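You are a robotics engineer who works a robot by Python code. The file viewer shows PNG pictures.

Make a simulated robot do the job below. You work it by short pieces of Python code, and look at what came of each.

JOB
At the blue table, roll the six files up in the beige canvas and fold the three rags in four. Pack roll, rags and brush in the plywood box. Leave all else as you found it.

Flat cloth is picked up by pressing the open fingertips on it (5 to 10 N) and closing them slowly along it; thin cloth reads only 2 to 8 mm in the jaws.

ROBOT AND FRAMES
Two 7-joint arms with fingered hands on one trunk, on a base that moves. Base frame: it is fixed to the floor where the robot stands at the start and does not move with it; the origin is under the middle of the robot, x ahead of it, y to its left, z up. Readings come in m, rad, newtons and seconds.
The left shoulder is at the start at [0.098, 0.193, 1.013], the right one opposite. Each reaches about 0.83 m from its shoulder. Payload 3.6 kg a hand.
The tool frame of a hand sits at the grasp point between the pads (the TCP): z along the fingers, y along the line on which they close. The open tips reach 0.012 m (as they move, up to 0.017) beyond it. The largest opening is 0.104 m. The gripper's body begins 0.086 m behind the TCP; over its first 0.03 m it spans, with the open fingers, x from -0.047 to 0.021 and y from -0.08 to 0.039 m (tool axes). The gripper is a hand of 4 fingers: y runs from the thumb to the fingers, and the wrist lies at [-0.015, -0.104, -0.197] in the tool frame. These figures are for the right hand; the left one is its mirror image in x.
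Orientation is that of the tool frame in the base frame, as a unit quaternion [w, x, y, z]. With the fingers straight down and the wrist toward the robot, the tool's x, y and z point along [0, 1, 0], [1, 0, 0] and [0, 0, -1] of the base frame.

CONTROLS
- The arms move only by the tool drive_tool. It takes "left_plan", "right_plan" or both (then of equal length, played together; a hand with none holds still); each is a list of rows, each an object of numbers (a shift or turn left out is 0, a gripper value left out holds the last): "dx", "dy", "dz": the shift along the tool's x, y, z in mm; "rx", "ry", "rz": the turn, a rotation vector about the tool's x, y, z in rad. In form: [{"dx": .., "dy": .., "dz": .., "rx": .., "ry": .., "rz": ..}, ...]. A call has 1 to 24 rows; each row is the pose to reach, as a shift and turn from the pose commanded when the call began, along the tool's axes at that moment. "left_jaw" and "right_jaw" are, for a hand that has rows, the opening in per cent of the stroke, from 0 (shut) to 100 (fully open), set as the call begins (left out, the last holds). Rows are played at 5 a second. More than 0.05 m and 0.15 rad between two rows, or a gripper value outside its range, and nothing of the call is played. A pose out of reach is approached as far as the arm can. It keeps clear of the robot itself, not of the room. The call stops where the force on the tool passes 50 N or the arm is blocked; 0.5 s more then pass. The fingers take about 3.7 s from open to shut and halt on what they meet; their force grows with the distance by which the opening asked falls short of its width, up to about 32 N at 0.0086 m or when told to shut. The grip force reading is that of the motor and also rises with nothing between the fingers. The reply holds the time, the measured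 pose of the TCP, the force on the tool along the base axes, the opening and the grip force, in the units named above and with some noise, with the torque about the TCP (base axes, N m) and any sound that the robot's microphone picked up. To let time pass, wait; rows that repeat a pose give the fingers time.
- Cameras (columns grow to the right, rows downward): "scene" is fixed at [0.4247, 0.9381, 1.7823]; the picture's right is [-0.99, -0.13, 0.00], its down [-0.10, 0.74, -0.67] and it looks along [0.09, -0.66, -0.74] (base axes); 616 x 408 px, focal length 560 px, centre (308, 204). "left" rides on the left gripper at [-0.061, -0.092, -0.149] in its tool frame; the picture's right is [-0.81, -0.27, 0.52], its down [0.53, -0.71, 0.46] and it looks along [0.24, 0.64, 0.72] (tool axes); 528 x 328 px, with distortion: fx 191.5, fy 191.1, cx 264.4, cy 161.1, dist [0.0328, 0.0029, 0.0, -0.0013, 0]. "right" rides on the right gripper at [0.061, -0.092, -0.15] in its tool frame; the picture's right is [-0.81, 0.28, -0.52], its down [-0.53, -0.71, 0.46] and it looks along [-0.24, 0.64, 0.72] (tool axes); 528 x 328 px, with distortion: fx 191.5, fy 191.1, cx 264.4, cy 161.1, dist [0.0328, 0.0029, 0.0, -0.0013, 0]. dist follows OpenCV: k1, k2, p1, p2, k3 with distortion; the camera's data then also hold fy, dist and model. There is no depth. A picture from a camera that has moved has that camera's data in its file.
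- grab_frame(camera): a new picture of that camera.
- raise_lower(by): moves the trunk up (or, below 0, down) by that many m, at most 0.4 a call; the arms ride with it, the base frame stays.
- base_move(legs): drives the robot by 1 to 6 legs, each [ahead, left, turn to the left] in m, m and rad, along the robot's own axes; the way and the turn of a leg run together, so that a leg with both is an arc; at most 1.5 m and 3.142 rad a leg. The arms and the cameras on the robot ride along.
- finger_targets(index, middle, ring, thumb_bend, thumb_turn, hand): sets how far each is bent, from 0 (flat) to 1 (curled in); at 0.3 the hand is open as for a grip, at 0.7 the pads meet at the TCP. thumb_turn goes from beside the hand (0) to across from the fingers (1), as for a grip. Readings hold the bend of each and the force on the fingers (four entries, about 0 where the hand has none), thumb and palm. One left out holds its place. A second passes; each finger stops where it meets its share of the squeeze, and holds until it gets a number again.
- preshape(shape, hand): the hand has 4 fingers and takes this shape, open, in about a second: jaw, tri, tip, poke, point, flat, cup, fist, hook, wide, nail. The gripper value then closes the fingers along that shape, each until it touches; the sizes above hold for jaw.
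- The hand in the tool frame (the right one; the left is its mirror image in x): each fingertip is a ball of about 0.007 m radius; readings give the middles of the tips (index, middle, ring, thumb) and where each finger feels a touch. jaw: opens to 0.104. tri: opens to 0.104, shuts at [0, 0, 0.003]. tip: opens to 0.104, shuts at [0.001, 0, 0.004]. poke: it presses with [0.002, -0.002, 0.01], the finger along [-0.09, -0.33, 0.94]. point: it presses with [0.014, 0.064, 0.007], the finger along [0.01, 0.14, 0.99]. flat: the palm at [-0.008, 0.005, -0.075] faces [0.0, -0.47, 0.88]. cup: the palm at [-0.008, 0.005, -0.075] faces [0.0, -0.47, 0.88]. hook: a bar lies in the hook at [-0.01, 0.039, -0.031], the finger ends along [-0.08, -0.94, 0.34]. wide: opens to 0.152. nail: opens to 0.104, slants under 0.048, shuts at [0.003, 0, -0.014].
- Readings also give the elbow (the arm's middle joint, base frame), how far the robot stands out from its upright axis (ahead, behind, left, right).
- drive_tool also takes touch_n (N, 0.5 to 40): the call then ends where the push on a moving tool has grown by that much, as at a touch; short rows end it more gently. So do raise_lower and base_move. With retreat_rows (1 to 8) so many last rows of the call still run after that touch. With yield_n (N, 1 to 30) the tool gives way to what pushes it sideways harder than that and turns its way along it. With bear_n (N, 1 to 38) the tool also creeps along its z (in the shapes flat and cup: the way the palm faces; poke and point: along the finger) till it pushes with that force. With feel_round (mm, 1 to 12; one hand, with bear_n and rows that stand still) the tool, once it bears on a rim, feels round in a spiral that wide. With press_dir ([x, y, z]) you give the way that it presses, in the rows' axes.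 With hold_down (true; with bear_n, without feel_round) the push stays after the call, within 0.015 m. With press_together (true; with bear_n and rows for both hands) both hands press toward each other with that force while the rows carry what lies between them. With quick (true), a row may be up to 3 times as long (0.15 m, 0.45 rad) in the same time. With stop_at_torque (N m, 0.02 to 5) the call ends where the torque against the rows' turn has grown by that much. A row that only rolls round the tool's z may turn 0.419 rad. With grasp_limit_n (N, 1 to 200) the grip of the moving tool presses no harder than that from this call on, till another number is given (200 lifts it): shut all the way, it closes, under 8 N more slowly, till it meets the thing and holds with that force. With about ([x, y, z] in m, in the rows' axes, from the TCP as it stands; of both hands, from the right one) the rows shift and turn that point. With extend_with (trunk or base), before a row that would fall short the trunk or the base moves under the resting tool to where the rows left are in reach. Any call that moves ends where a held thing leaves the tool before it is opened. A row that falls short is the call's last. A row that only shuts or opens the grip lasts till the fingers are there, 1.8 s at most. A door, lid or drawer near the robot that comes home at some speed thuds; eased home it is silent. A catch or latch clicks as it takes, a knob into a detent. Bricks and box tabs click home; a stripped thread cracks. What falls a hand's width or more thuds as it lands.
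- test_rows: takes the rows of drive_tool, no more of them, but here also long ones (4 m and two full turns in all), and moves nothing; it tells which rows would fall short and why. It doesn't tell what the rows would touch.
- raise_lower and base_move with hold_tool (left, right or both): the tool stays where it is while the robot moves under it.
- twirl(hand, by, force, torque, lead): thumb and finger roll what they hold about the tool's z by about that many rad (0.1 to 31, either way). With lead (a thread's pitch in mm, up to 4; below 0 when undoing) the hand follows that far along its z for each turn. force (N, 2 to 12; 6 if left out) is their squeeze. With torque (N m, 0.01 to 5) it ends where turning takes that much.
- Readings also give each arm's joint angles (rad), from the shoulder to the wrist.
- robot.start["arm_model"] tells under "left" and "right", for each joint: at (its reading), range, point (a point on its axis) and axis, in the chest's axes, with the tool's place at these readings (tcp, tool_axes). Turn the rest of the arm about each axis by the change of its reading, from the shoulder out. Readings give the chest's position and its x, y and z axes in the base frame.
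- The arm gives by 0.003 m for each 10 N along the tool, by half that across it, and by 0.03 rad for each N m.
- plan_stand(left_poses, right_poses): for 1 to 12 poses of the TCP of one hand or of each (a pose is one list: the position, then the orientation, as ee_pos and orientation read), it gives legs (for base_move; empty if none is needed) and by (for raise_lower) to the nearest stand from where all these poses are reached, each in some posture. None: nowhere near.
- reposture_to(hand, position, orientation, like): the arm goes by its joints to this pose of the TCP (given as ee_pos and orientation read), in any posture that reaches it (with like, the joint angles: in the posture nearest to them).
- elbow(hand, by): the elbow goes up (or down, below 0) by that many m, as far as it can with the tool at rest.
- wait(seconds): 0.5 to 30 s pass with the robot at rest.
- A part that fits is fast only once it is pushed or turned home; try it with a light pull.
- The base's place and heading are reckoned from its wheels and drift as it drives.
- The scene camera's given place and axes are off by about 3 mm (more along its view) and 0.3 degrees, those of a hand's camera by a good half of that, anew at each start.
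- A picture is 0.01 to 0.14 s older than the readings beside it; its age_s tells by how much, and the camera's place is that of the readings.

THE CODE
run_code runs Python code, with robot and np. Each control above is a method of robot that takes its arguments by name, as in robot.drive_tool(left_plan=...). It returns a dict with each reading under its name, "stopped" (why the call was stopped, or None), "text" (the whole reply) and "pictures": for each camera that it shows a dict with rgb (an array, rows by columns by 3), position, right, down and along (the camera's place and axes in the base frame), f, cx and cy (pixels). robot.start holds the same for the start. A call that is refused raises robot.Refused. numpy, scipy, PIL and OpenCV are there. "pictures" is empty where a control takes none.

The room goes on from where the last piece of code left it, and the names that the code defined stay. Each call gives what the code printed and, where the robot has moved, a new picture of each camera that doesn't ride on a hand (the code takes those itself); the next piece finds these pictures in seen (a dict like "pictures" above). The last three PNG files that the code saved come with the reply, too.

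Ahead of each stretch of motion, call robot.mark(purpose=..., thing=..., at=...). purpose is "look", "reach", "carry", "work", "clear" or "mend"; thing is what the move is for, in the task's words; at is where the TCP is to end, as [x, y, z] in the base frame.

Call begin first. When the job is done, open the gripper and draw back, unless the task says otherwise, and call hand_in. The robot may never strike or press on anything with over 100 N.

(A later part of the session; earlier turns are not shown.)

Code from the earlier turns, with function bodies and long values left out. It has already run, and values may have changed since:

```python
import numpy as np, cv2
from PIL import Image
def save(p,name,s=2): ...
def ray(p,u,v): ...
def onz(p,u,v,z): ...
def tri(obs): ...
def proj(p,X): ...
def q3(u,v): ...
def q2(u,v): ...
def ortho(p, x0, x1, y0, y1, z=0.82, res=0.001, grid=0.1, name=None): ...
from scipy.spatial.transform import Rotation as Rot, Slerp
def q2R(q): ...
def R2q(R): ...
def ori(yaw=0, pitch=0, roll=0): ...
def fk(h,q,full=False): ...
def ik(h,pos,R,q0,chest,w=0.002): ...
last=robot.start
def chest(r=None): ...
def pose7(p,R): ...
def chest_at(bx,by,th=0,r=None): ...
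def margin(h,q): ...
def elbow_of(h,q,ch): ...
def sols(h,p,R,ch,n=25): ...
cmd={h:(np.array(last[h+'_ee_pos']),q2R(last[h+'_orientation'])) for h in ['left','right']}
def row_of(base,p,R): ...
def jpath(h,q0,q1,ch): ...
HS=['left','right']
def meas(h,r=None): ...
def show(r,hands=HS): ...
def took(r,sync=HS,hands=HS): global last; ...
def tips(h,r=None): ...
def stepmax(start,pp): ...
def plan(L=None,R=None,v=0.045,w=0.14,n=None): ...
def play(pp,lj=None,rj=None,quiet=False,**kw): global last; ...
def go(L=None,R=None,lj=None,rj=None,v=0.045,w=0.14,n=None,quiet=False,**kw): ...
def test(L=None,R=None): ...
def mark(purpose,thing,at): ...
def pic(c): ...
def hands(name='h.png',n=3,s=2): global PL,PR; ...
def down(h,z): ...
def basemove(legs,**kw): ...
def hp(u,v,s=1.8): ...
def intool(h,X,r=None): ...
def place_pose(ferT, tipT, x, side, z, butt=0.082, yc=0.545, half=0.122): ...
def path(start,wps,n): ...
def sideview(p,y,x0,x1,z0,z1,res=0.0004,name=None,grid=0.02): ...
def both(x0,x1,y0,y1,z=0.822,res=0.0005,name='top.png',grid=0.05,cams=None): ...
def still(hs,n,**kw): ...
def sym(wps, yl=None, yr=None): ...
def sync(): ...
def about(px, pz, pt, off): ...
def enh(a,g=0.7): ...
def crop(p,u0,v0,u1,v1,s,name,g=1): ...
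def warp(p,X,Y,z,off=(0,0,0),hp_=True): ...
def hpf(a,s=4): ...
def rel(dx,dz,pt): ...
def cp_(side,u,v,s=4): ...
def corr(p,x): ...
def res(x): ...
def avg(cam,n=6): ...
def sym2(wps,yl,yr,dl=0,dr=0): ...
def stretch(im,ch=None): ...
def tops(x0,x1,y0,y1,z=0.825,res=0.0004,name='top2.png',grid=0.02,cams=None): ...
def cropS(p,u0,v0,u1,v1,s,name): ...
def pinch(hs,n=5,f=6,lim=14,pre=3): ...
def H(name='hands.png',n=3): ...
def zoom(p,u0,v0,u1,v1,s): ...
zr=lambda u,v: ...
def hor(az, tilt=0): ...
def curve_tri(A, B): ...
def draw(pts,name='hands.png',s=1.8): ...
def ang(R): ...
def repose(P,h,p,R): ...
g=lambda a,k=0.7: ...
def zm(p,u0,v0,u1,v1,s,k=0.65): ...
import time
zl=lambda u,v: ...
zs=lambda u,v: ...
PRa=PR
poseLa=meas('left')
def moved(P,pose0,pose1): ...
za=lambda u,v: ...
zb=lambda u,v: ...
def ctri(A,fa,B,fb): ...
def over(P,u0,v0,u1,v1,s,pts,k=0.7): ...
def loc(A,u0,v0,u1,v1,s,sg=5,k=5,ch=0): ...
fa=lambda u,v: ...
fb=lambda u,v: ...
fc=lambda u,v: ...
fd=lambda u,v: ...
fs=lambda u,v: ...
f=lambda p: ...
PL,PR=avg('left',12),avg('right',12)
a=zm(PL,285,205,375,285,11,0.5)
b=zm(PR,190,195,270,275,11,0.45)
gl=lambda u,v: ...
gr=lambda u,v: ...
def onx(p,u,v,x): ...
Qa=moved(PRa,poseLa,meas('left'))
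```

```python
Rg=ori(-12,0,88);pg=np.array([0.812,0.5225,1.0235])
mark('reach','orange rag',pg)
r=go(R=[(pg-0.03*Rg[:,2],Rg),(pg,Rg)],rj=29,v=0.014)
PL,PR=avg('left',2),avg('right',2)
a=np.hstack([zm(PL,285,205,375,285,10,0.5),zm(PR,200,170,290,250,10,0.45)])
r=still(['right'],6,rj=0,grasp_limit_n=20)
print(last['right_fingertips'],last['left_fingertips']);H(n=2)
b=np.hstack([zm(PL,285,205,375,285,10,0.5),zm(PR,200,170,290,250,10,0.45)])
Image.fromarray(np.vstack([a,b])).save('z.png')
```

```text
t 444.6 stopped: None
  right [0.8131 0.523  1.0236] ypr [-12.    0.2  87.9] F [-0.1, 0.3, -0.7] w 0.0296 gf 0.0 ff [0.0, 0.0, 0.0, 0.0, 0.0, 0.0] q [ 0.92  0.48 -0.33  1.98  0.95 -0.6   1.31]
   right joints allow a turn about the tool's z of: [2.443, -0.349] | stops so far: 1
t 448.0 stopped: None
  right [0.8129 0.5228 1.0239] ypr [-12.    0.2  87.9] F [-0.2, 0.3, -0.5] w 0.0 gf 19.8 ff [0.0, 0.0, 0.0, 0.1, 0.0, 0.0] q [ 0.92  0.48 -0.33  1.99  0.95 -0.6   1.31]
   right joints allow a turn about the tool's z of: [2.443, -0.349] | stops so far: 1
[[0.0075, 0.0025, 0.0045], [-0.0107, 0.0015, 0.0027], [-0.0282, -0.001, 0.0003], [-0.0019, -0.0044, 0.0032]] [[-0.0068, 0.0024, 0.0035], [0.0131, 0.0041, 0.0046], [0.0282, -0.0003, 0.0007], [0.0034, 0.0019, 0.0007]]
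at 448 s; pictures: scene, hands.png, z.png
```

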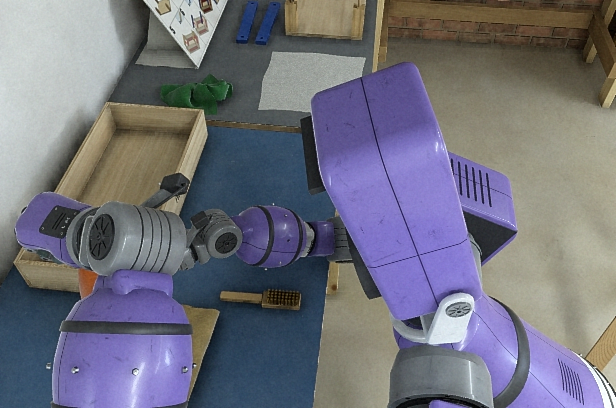

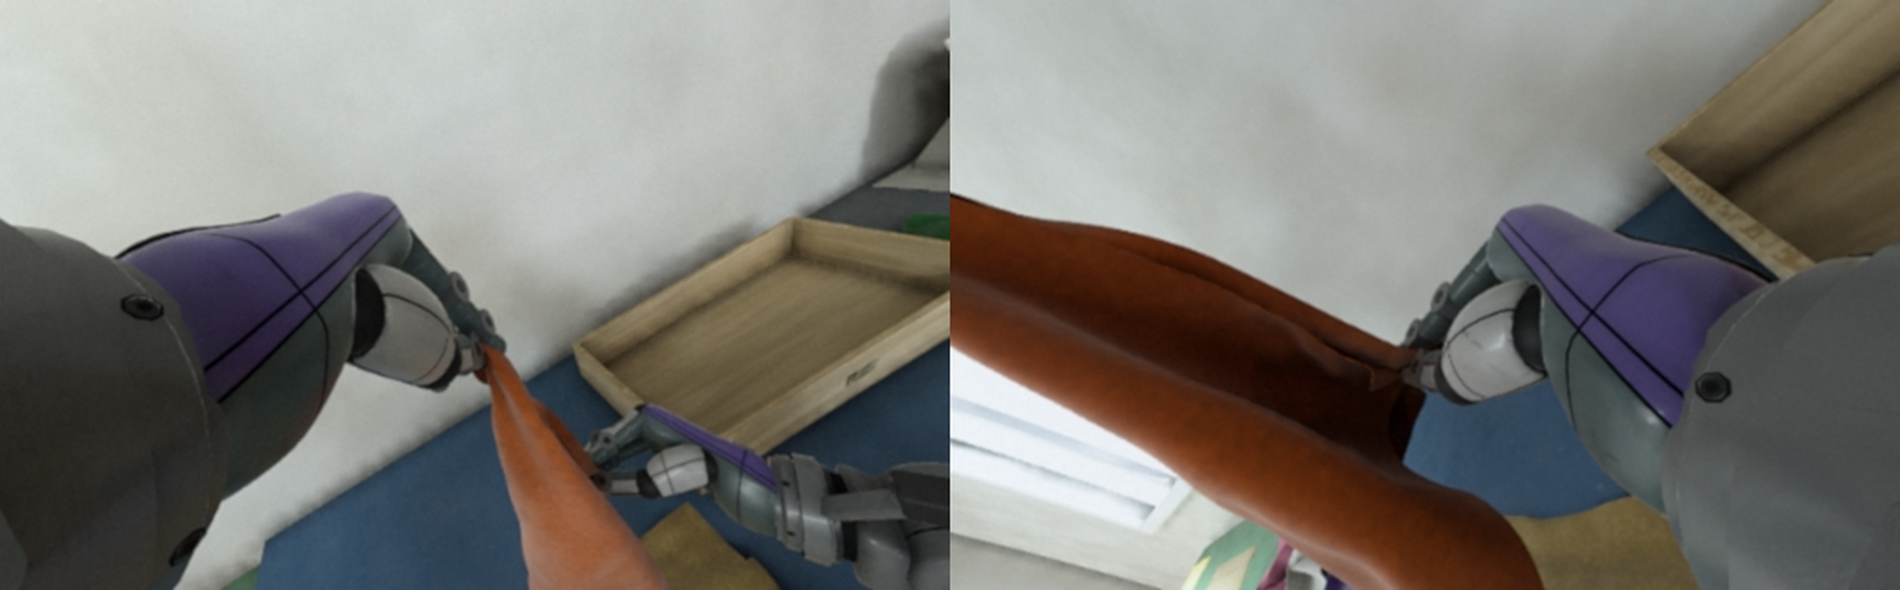

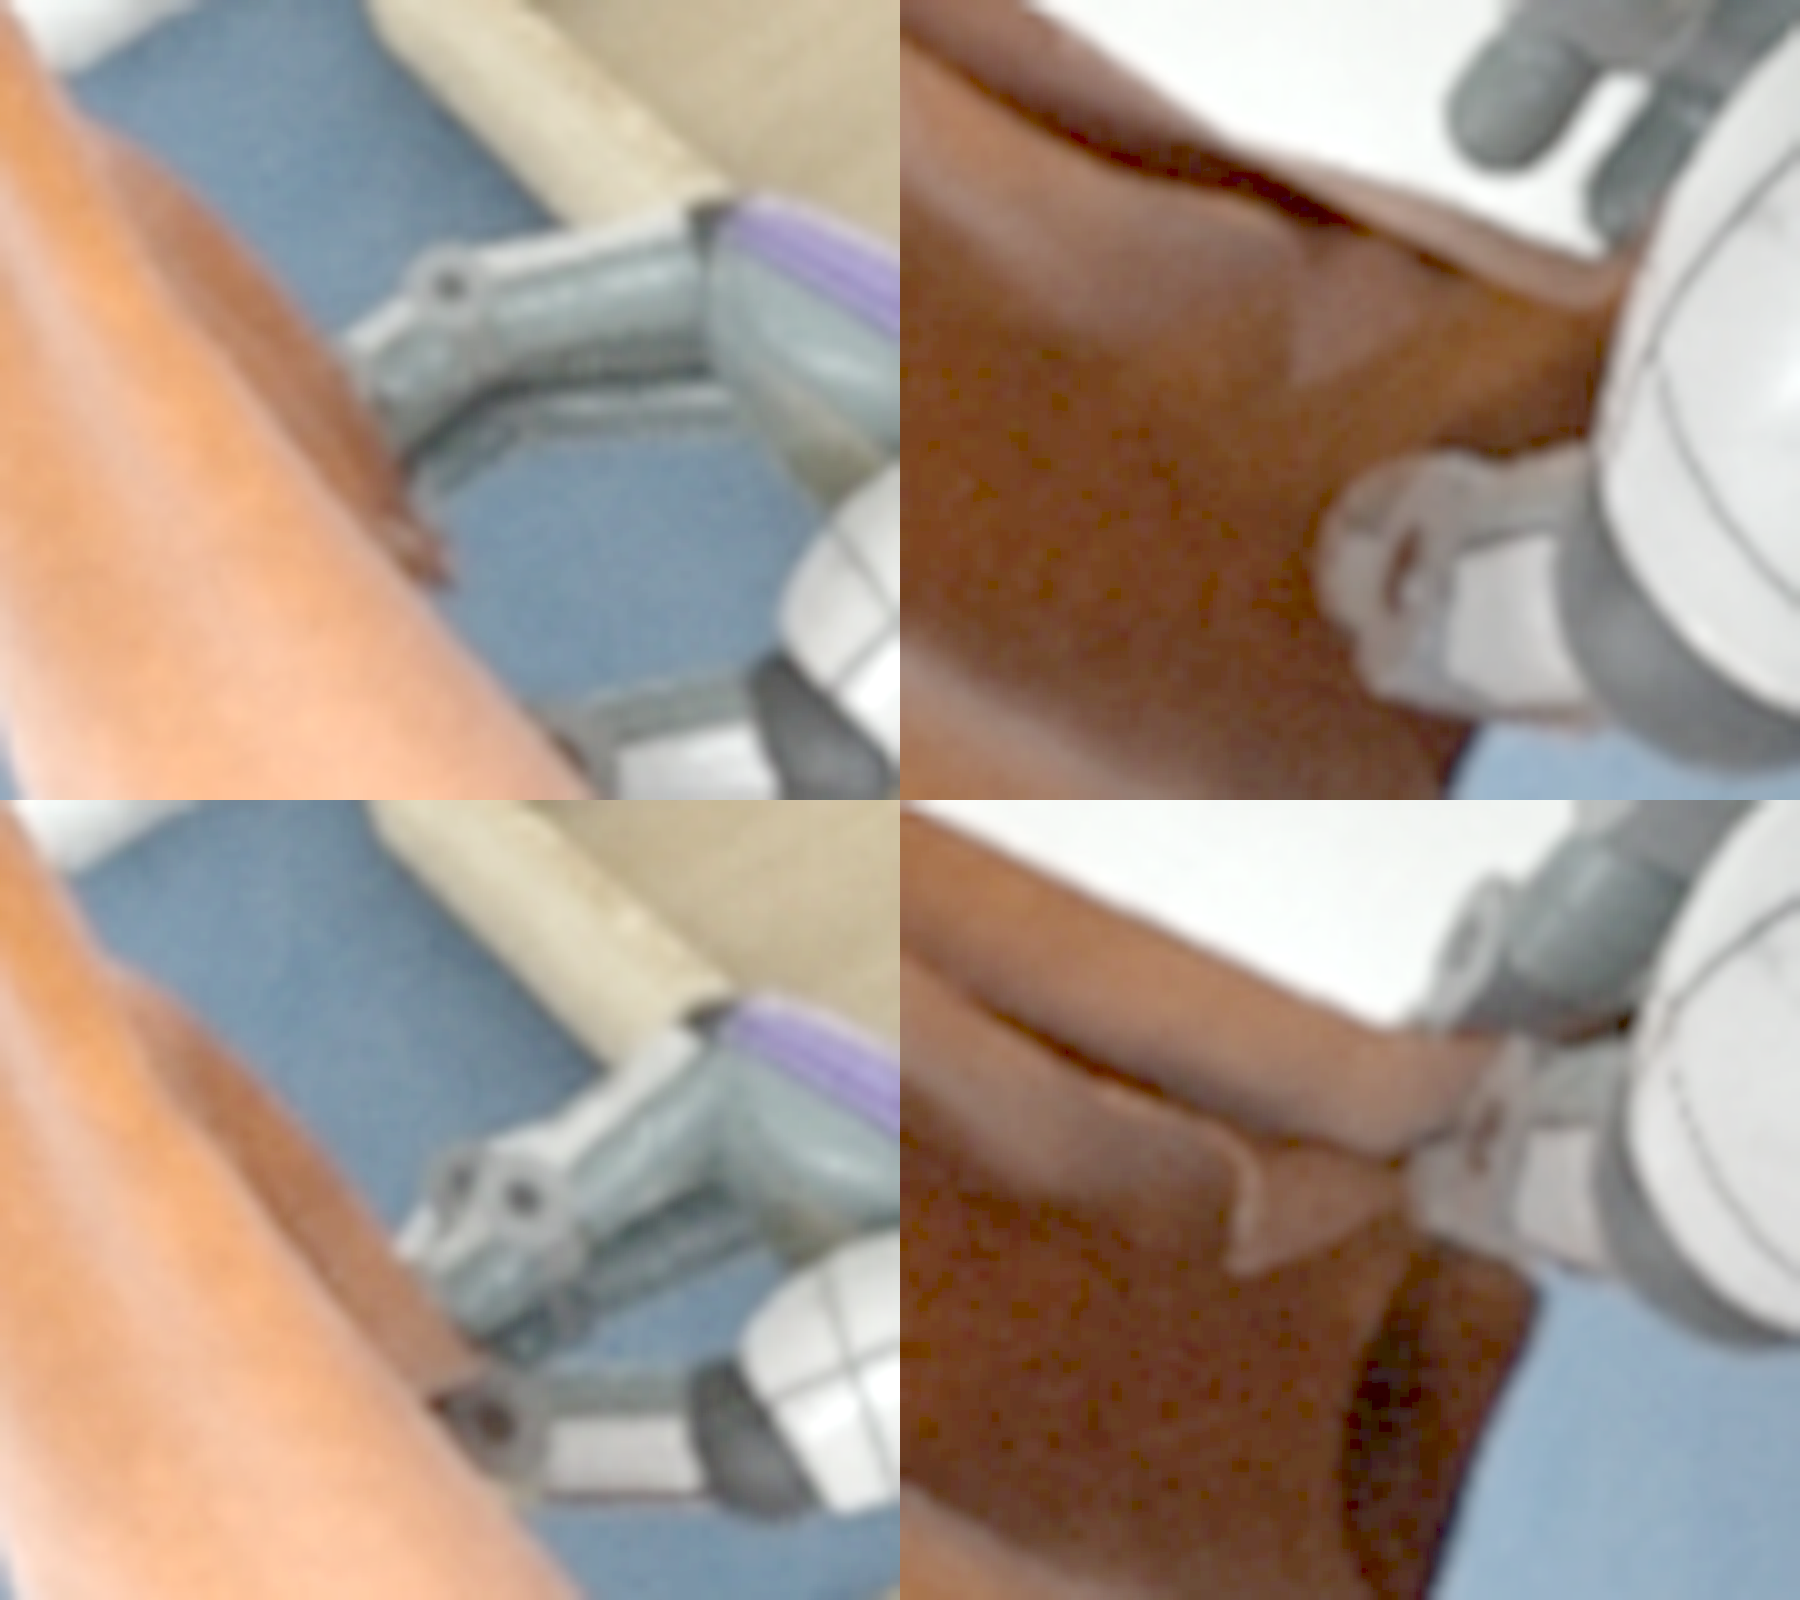

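```python
def swing(m1,D1,RL1,RR1,n,d1=(0,1.,0)):
    pL,RL=cmd['left'];pR,RR=cmd['right']
    m0=(pL+pR)/2;d0=pL-pR;D0=np.linalg.norm(d0);d0=d0/D0;d1=np.array(d1);m1=np.array(m1)
    sL=Slerp([0,1],Rot.from_matrix([RL,RL1]));sR=Slerp([0,1],Rot.from_matrix([RR,RR1]))
    k=np.arange(n);vel=np.minimum(1,np.minimum((k+1)/2.6,(n-k)/3.2));u=np.cumsum(vel);u/=u[-1]
    th=np.arccos(d0@d1);pp={'left':[],'right':[]}
    for s in np.clip(u,0,1):
        d=(np.sin((1-s)*th)*d0+np.sin(s*th)*d1)/np.sin(th);m=m0+(m1-m0)*s;D=D0+(D1-D0)*s
        pp['left'].append((m+d*D/2,sL(s).as_matrix()));pp['right'].append((m-d*D/2,sR(s).as_matrix()))
    print(D0,[stepmax(cmd[h],pp[h]) for h in HS]);return pp
pp=swing([0.75,0.56,1.135],0.217,ori(-60,20,0),ori(0,5,8),16)
t=robot.test_rows(**{h+'_plan':[row_of(cmd[h],*x) for x in pp[h]] for h in HS})['text'];print(t[:200])
mark('work','orange rag',pp['right'][-1][0])
r=play(pp)
time.sleep(1.5);H(n=3)
```

```text
0.21636196523418788 [(np.float64(0.012590913725017009), 0.05834355216687616), (np.float64(0.01202946894439701), 0.09996875838683475)]
every row is in reach
left fingertips at the last pose, as now bent (base frame): [[0.745, 0.662, 1.132], [0.764, 0.67, 1.132], [0.774, 0.682, 1.134], [0.753, 0.668, 1.135]]
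right fingertips at the la
t 451.9 stopped: None
  left [0.7496 0.6669 1.1352] ypr [-60.3  20.2   0.2] F [0.1, -3.7, 0.6] w 0.0 gf 28.6 ff [0.0, 0.0, 0.0, 0.0, 0.0, 0.0] q [ 1.98  0.96 -0.9   1.88  1.8  -1.14 -0.12]
  right [0.7502 0.4526 1.1354] ypr [-0.3  4.9  7.9] F [0.2, 4.4, -1.0] w 0.0 gf 20.3 ff [0.0, 0.1, 0.0, 0.0, 0.1, 0.0] q [ 2.07  0.68 -0.87  2.02  1.14 -1.84  1.14]
   left joints allow a turn about the tool's z of: [2.618, -3.491] | right joints allow a turn about the tool's z of: [2.443, -2.793] | stops so far: 1
at 454 s; pictures: scene, hands.png
```

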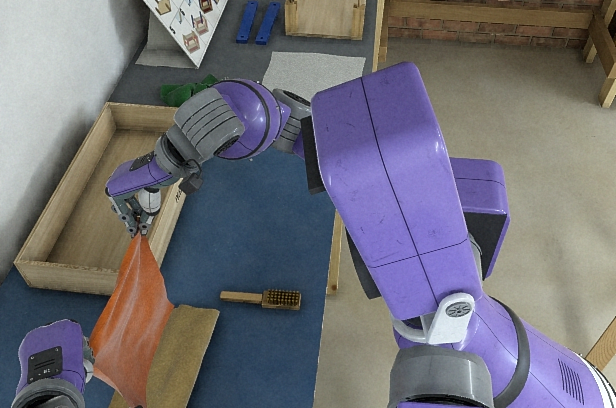

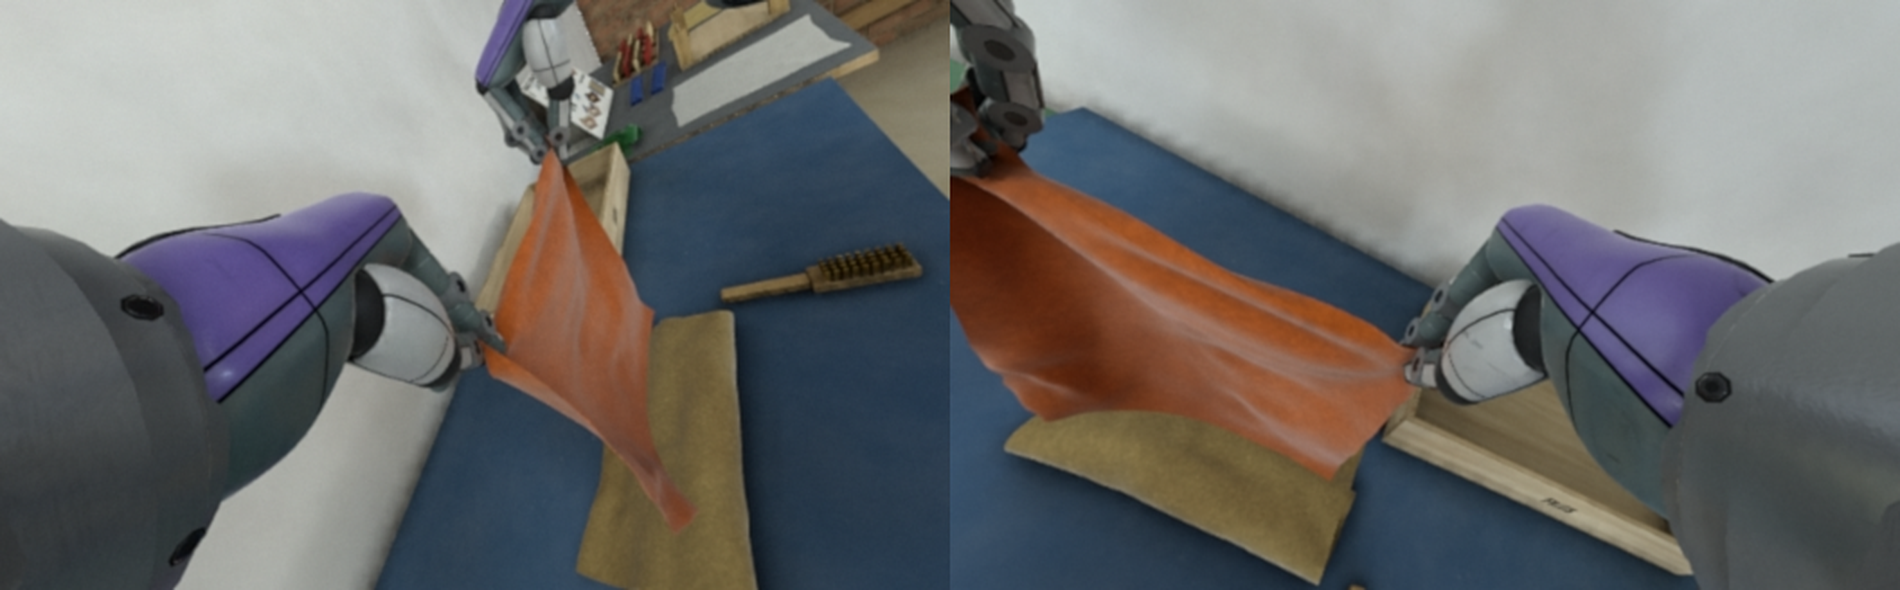

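```python
mark('carry','orange rag',[0.62,0.016,1.135])
r=go(R=[(cmd['right'][0]+[0,0.006,0],cmd['right'][1])],n=2)
r=basemove([[-0.13,-0.44,0]])
print(last['robot x, y, heading'])
time.sleep(2);H(n=3)
```

```text
t 455.1 stopped: None
  right [0.7504 0.4577 1.1351] ypr [-0.4  4.8  8. ] F [0.0, 1.3, -0.6] w 0.0 gf 20.0 ff [0.0, 0.0, 0.1, 0.0, 0.0, 0.0] q [ 2.12  0.69 -0.94  2.01  1.18 -1.8   1.18]
   right joints allow a turn about the tool's z of: [2.443, -2.793] | stops so far: 1
t 459.4 stopped: None
  left [0.6166 0.2262 1.1354] ypr [-60.1  20.1   0.2] F [0.5, -1.2, -0.1] w 0.0 gf 28.1 ff [0.1, 0.1, 0.0, 0.0, 0.1, 0.0] q [ 1.98  0.96 -0.9   1.88  1.79 -1.14 -0.12]
  right [0.6176 0.0163 1.1354] ypr [-0.4  5.   8.1] F [0.0, 1.4, -0.4] w 0.0 gf 19.7 ff [0.1, 0.0, 0.0, 0.1, 0.0, 0.1] q [ 2.12  0.69 -0.94  2.01  1.18 -1.79  1.18]
   stops so far: 1
[0.1079, 0.1179, -0.005]
at 460 s; pictures: scene, hands.png
```

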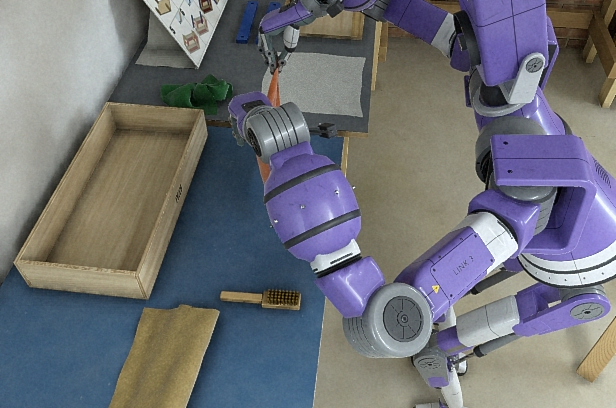

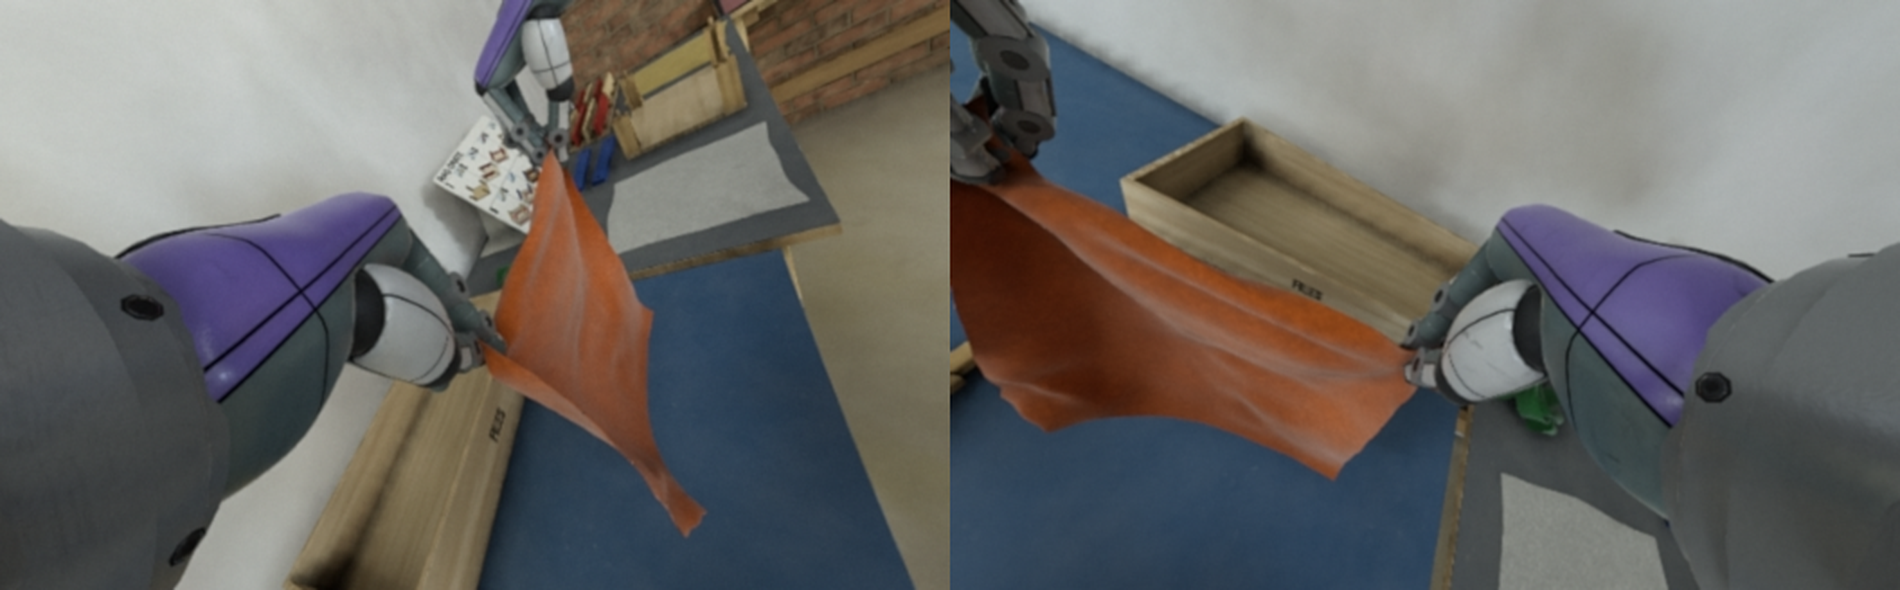

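```python
for a,b in [((652,311),(1334,478)),((686,536),(1000,392)),((705,513),(1048,431)),((686,536),(1048,431)),((705,513),(1000,392))]: print(a,b,tri([hp(*a),hp(*b)]))
curve_tri([(652,311),(648,370),(645,420),(655,455),(680,490),(705,513)],[(1280,452),(1220,427),(1160,417),(1100,423)])
for bx in (0.108,):
  for p,R_ in (((0.50,0.226,1.03),ori(-60,15)),((0.52,0.226,0.93),ori(-60,15)),((0.74,0.226,0.84),ori(-70,20)),((0.77,0.226,0.84),ori(-70,20)),((0.76,0.226,1.08),ori(-60,20))):
    q,e=ik('left',p,R_,np.array(last['left_joint angles']),chest(last));print(p,q.round(2),round(e,4),margin('left',q).min().round(2))
  for p,R_ in (((0.48,0.016,1.03),ori(0,0)),((0.52,0.016,0.93),ori(0,0)),((0.76,0.016,0.84),ori(0,-15))):
    q,e=ik('right',p,R_,np.array(last['right_joint angles']),chest(last));print(p,q.round(2),round(e,4),margin('right',q).min().round(2))
```

```text
(652, 311) (1334, 478) (array([0.6117, 0.003 , 0.9058]), [0.0007, 0.0007])
(686, 536) (1000, 392) (array([0.5757, 0.2435, 0.9487]), [0.0005, 0.0005])
(705, 513) (1048, 431) (array([0.5704, 0.2176, 0.915 ]), [0.0008, 0.0008])
(686, 536) (1048, 431) (array([0.5812, 0.2288, 0.8943]), [0.0086, 0.0086])
(705, 513) (1000, 392) (array([0.5663, 0.233 , 0.9656]), [0.0066, 0.0066])
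(1280, 452) [665. 470.] [0.6989 0.0633 0.5853] [0.0, 0.0]
(1220, 427) [647. 389.] [0.6117 0.1169 0.9174] [0.0, 0.0]
(1160, 417) [648. 364.] [0.5844 0.1405 0.9919] [0.0, 0.0]
(1100, 423) [685. 495.] [0.5882 0.2015 0.8972] [0.0001, 0.0001]
(0.5, 0.226, 1.03) [ 1.78  1.28 -0.97  2.41  1.65 -0.92  0.09] 0.0 0.1
(0.52, 0.226, 0.93) [ 1.55  1.26 -1.12  2.35  1.4  -0.72 -0.  ] 0.0 0.16
(0.74, 0.226, 0.84) [ 1.52  0.58 -0.92  1.09  1.87 -1.02 -1.12] 0.0001 0.98
(0.77, 0.226, 0.84) [ 1.6   0.46 -0.9   0.84  1.87 -1.09 -1.24] 0.0001 0.8
(0.76, 0.226, 1.08) [ 1.96  0.64 -0.97  1.23  1.77 -1.15 -0.55] 0.0 0.86
(0.48, 0.016, 1.03) [ 2.05  0.72 -1.05  2.49  1.3  -1.99  1.58] 0.0114 0.02
(0.52, 0.016, 0.93) [ 1.74  0.8  -1.23  2.49  0.82 -1.8   1.47] 0.0 0.02
(0.76, 0.016, 0.84) [ 1.79  0.36 -1.24  1.1   0.97 -1.33  0.7 ] 0.0001 0.68
at 460 s; pictures: none, as the robot has not moved
```

```python
PL,PR=avg('left',12),avg('right',12);S=avg('scene',6)
a=zm(PL,340,235,410,305,12,0.6);b=zm(PR,5,180,75,250,12,0.6)
Image.fromarray(np.hstack([a,b])).save('z.png')
Image.fromarray(zm(S,225,50,305,200,7,0.8)).save('zs.png')
```

```text
at 460 s; pictures: z.png, zs.png
```

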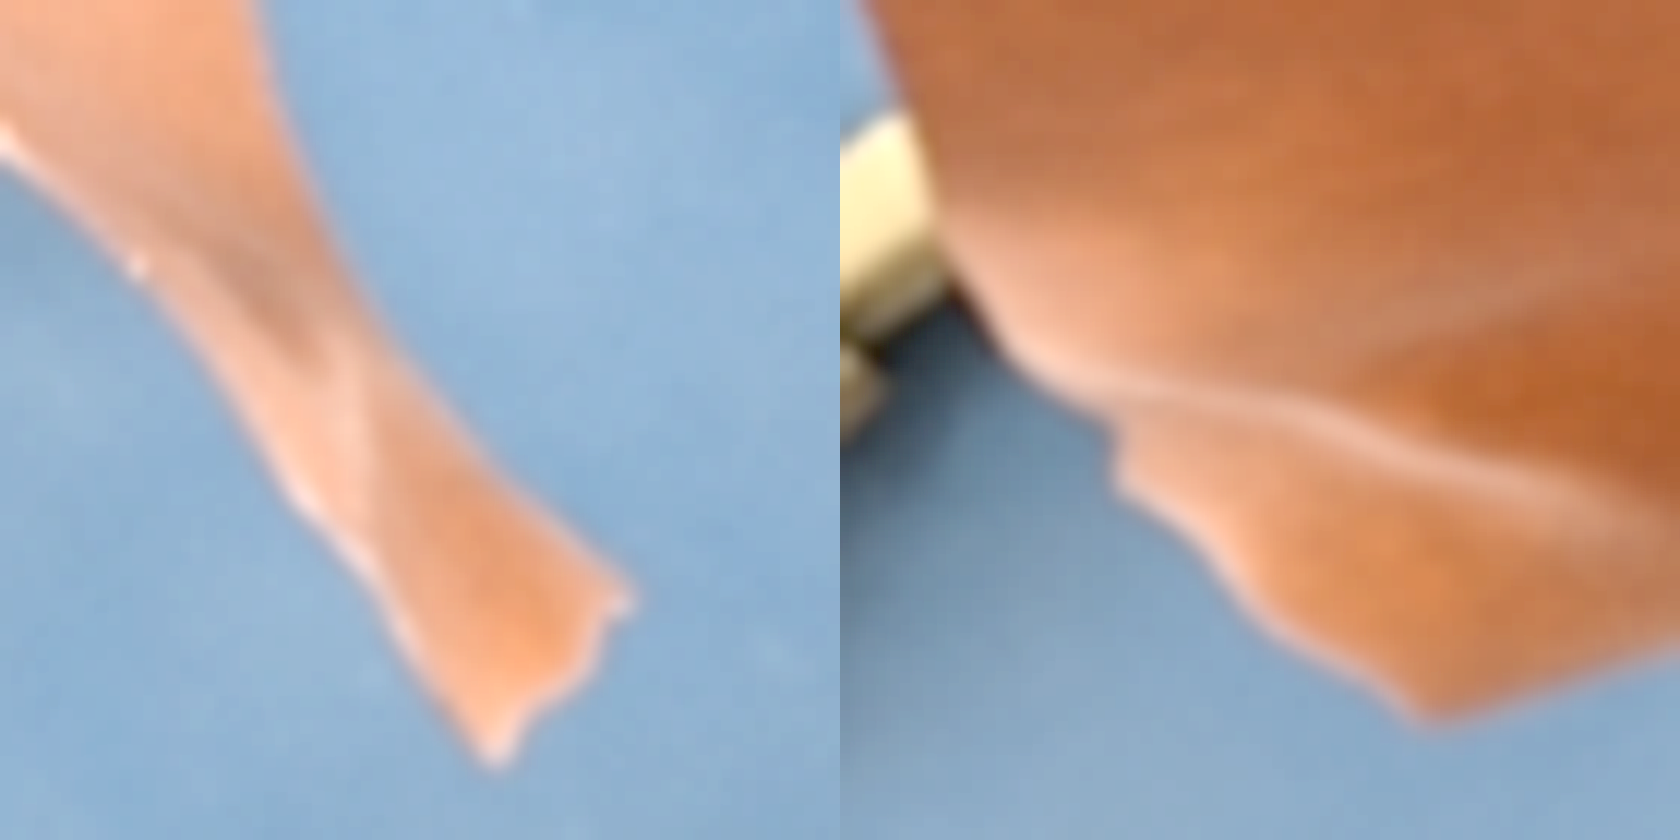

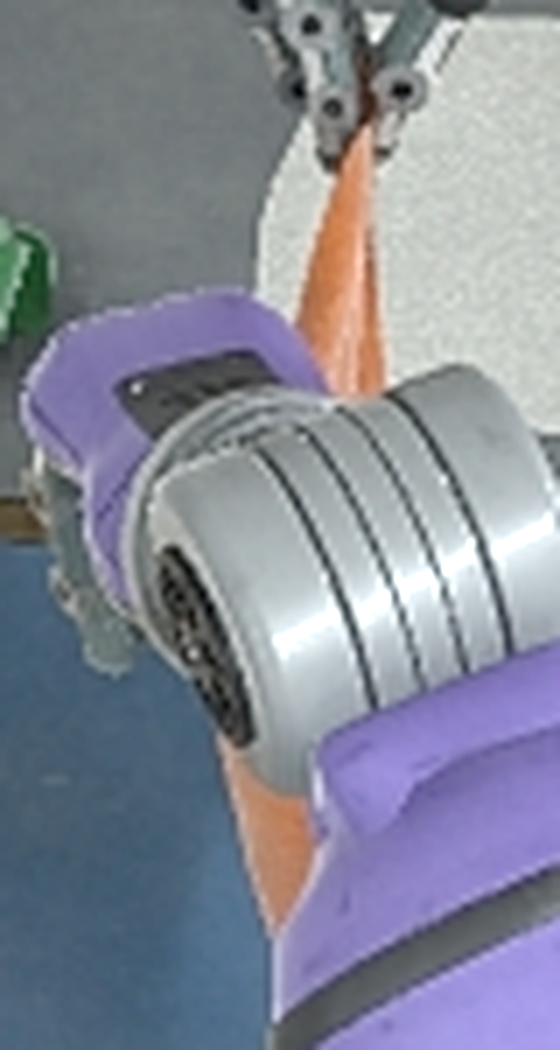

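```python
yl,yr=0.226,0.016
RLo=ori(-60,18,0);RRo=ori(0,0,5)
def two(w,RL_=None,RR_=None): return dict(L=[((x,yl,z),RLo if RL_ is None else RL_) for x,z in w],R=[((x,yr,z),RRo if RR_ is None else RR_) for x,z in w])
w=[(0.72,1.10),(0.765,1.068),(0.745,1.04),(0.655,1.01)]
test(**two(w))
mark('work','orange rag',[0.655,yl,1.01])
r=go(**two(w),v=0.02)
H(n=3)
```

```text
every row is in reach
t 464.0 stopped: None
  left [0.6554 0.2273 1.0097] ypr [-60.1  17.9  -0. ] F [0.1, -0.6, 0.4] w 0.0 gf 28.0 ff [0.0, 0.0, 0.0, 0.0, 0.0, 0.1] q [ 1.74  0.94 -0.99  1.82  1.68 -0.97 -0.29]
  right [0.6555 0.0173 1.0096] ypr [-0.   0.2  5.2] F [0.3, 1.6, -0.5] w 0.0 gf 20.6 ff [0.1, 0.1, 0.1, 0.0, 0.1, 0.1] q [ 1.89  0.7  -1.07  1.96  0.98 -1.62  1.12]
   left joints allow a turn about the tool's z of: [2.793, -3.491] | right joints allow a turn about the tool's z of: [2.443, -2.793] | stops so far: 1
at 464 s; pictures: scene, hands.png
```

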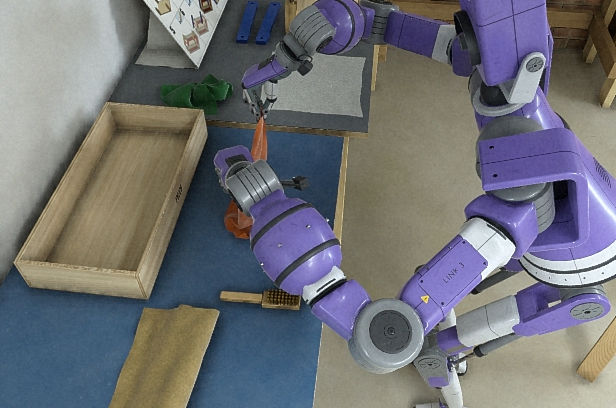

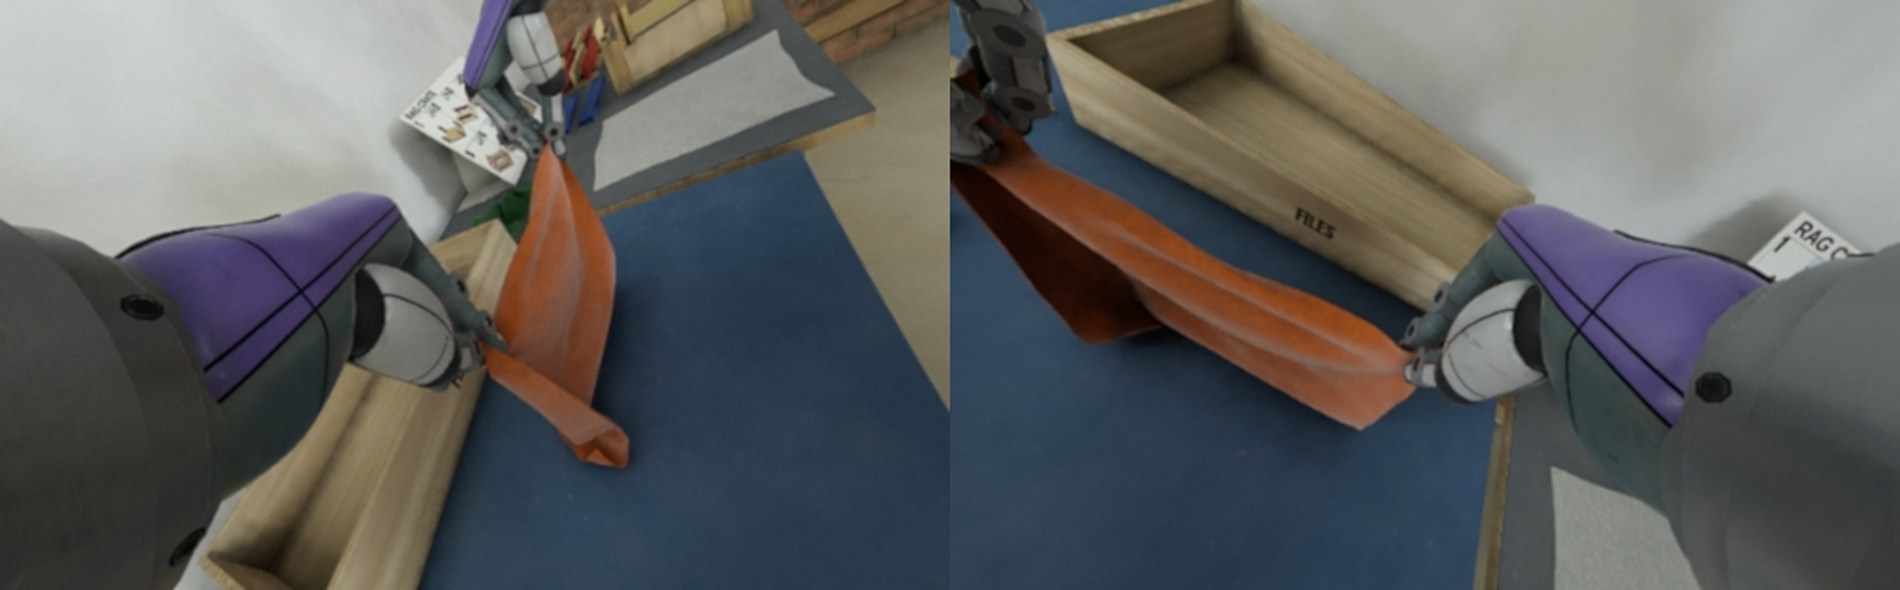

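```python
PL,PR=avg('left',12),avg('right',12);S=avg('scene',8)
a=zm(PL,280,195,370,275,11,0.6);b=zm(PR,40,130,130,210,11,0.5)
Image.fromarray(np.hstack([a,b])).save('z.png')
Image.fromarray(zm(S,205,185,275,255,14,0.8)).save('zs.png')
for q in [(580,458),(625,467),(628,438),(560,437)]: print(q,onz(*hp(*q),0.825).round(3),onz(*hp(*q),0.845).round(3))
for q in [(1085,343),(1165,325),(1362,430)]: print(q,onz(*hp(*q),0.825).round(3),onz(*hp(*q),0.845).round(3))
```

```text
(580, 458) [0.687 0.209 0.825] [0.677 0.216 0.845]
(625, 467) [0.649 0.212 0.825] [0.641 0.219 0.845]
(628, 438) [0.647 0.189 0.825] [0.64  0.197 0.845]
(560, 437) [0.709 0.193 0.825] [0.697 0.201 0.845]
(1085, 343) [0.641 0.218 0.825] [0.637 0.209 0.845]
(1165, 325) [0.677 0.187 0.825] [0.671 0.18  0.845]
(1362, 430) [ 0.666 -0.008  0.825] [ 0.66  -0.004  0.845]
at 464 s; pictures: z.png, zs.png
```

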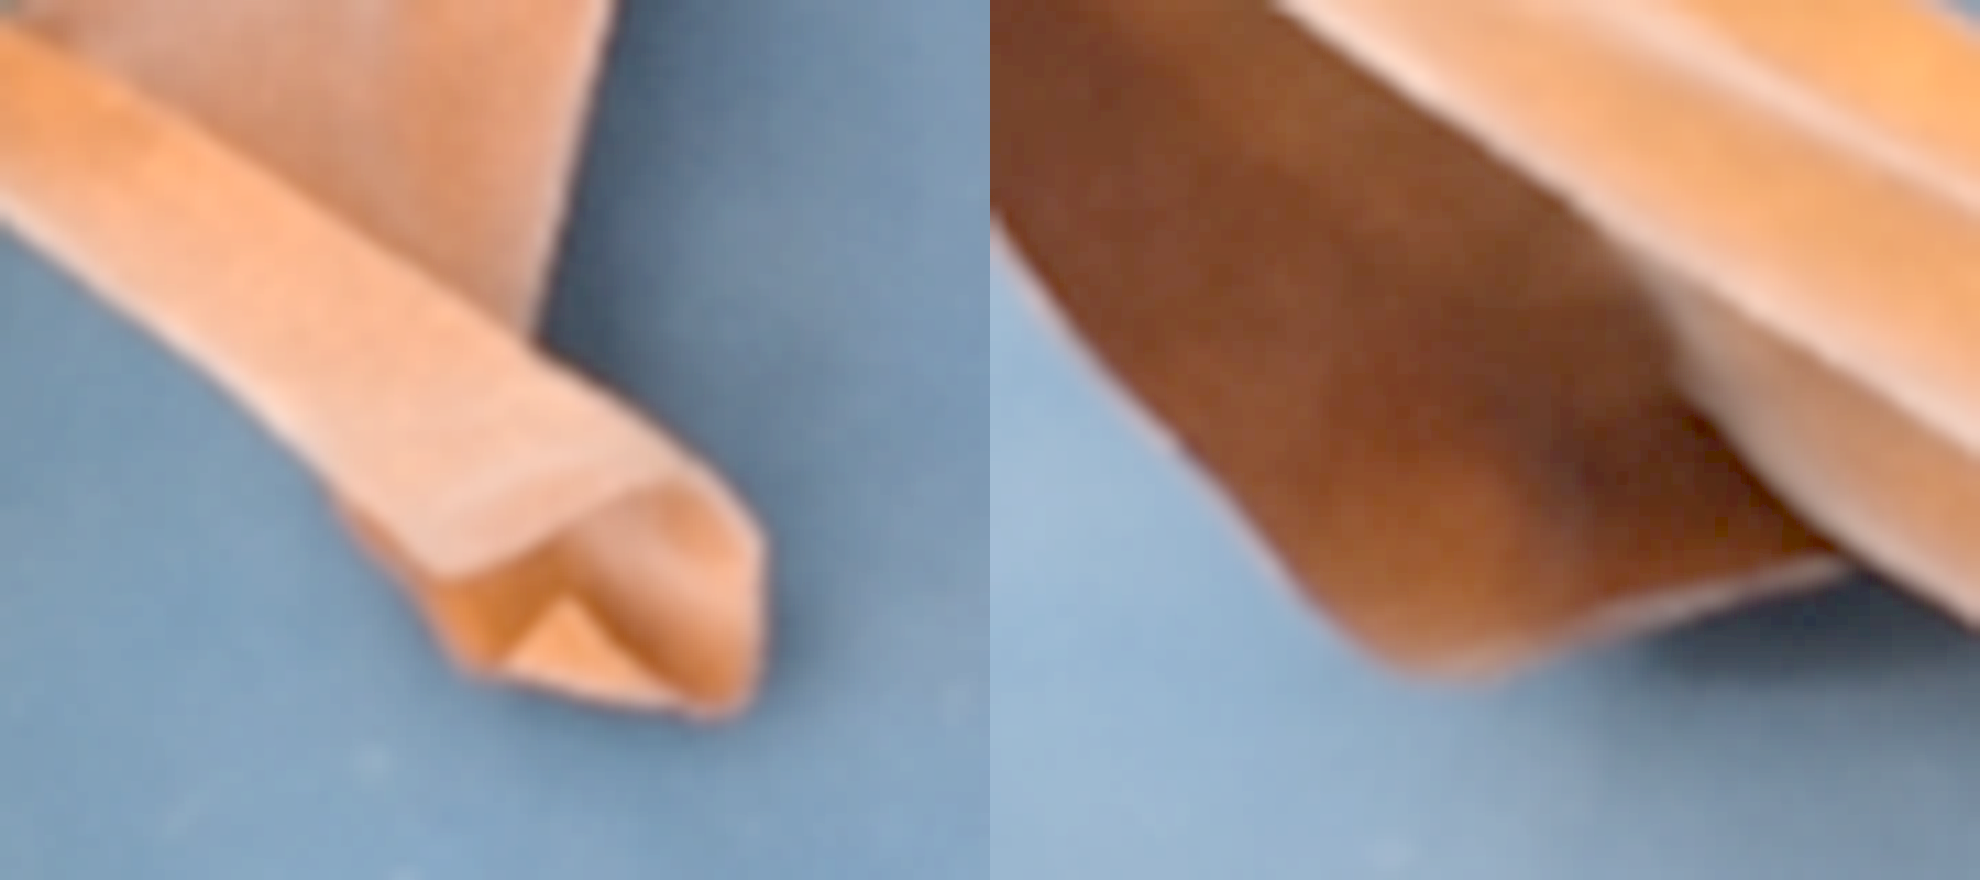

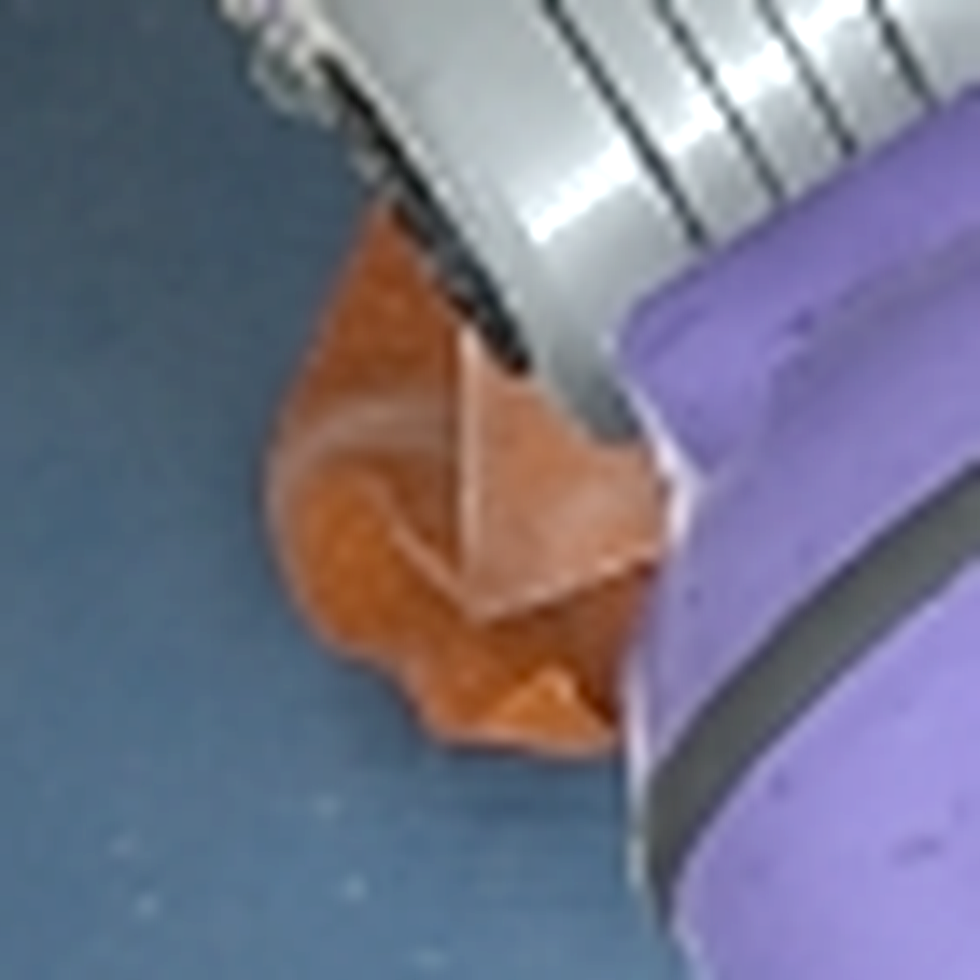

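```python
RL2=ori(-88,25,35)
w=[(0.665,1.06),(0.74,1.085)]
test(**two(w,RL_=RL2))
for p in [(0.74,1.085),(0.76,1.05),(0.57,0.945)]:
    q,e=ik('left',(p[0],yl,p[1]),RL2,np.array(last['left_joint angles']),chest(last));print(p,q.round(2),round(e,4),margin('left',q).min().round(2))
```

```text
every row is in reach
(0.74, 1.085) [ 1.74  0.79 -0.82  1.58  1.78 -0.91 -1.04] 0.0 0.93
(0.76, 1.05) [ 1.69  0.75 -0.82  1.49  1.79 -0.88 -1.15] 0.0 1.02
(0.57, 0.945) [ 1.39  1.3  -1.08  2.28  1.56 -0.32 -0.86] 0.0001 0.23
at 464 s; pictures: scene
```

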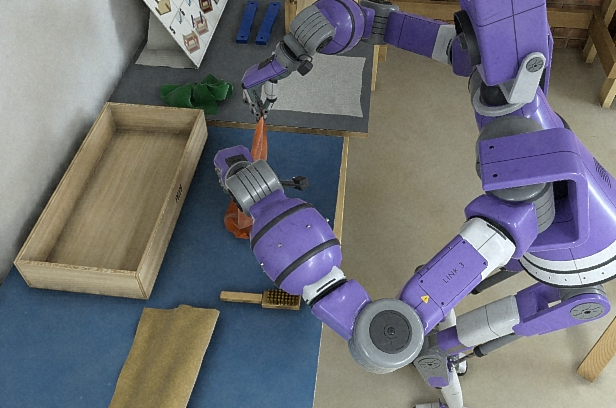

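```python
RL2=ori(-95,25,42)
w=[(0.665,1.06),(0.76,1.085)]
mark('mend','orange rag',[0.76,yl,1.085])
r=go(**two(w,RL_=RL2),v=0.025,w=0.1)
time.sleep(2);H(n=3)
```

```text
t 467.9 stopped: None
  left [0.7604 0.2267 1.0846] ypr [-94.9  25.3  41.7] F [0.2, -0.4, 0.4] w 0.0 gf 27.7 ff [0.1, 0.0, 0.1, 0.0, 0.0, 0.0] q [ 1.73  0.74 -0.79  1.47  1.88 -0.91 -1.3 ]
  right [0.7602 0.0173 1.0849] ypr [ 0.  -0.   5.2] F [0.1, 0.8, -0.7] w 0.0 gf 19.7 ff [0.0, 0.1, 0.1, 0.1, 0.0, 0.0] q [ 2.09  0.47 -1.05  1.37  1.02 -1.56  0.79]
   left joints allow a turn about the tool's z of: [2.269, -0.524] | right joints allow a turn about the tool's z of: [1.396, -1.396] | stops so far: 1
at 469 s; pictures: scene, hands.png
```

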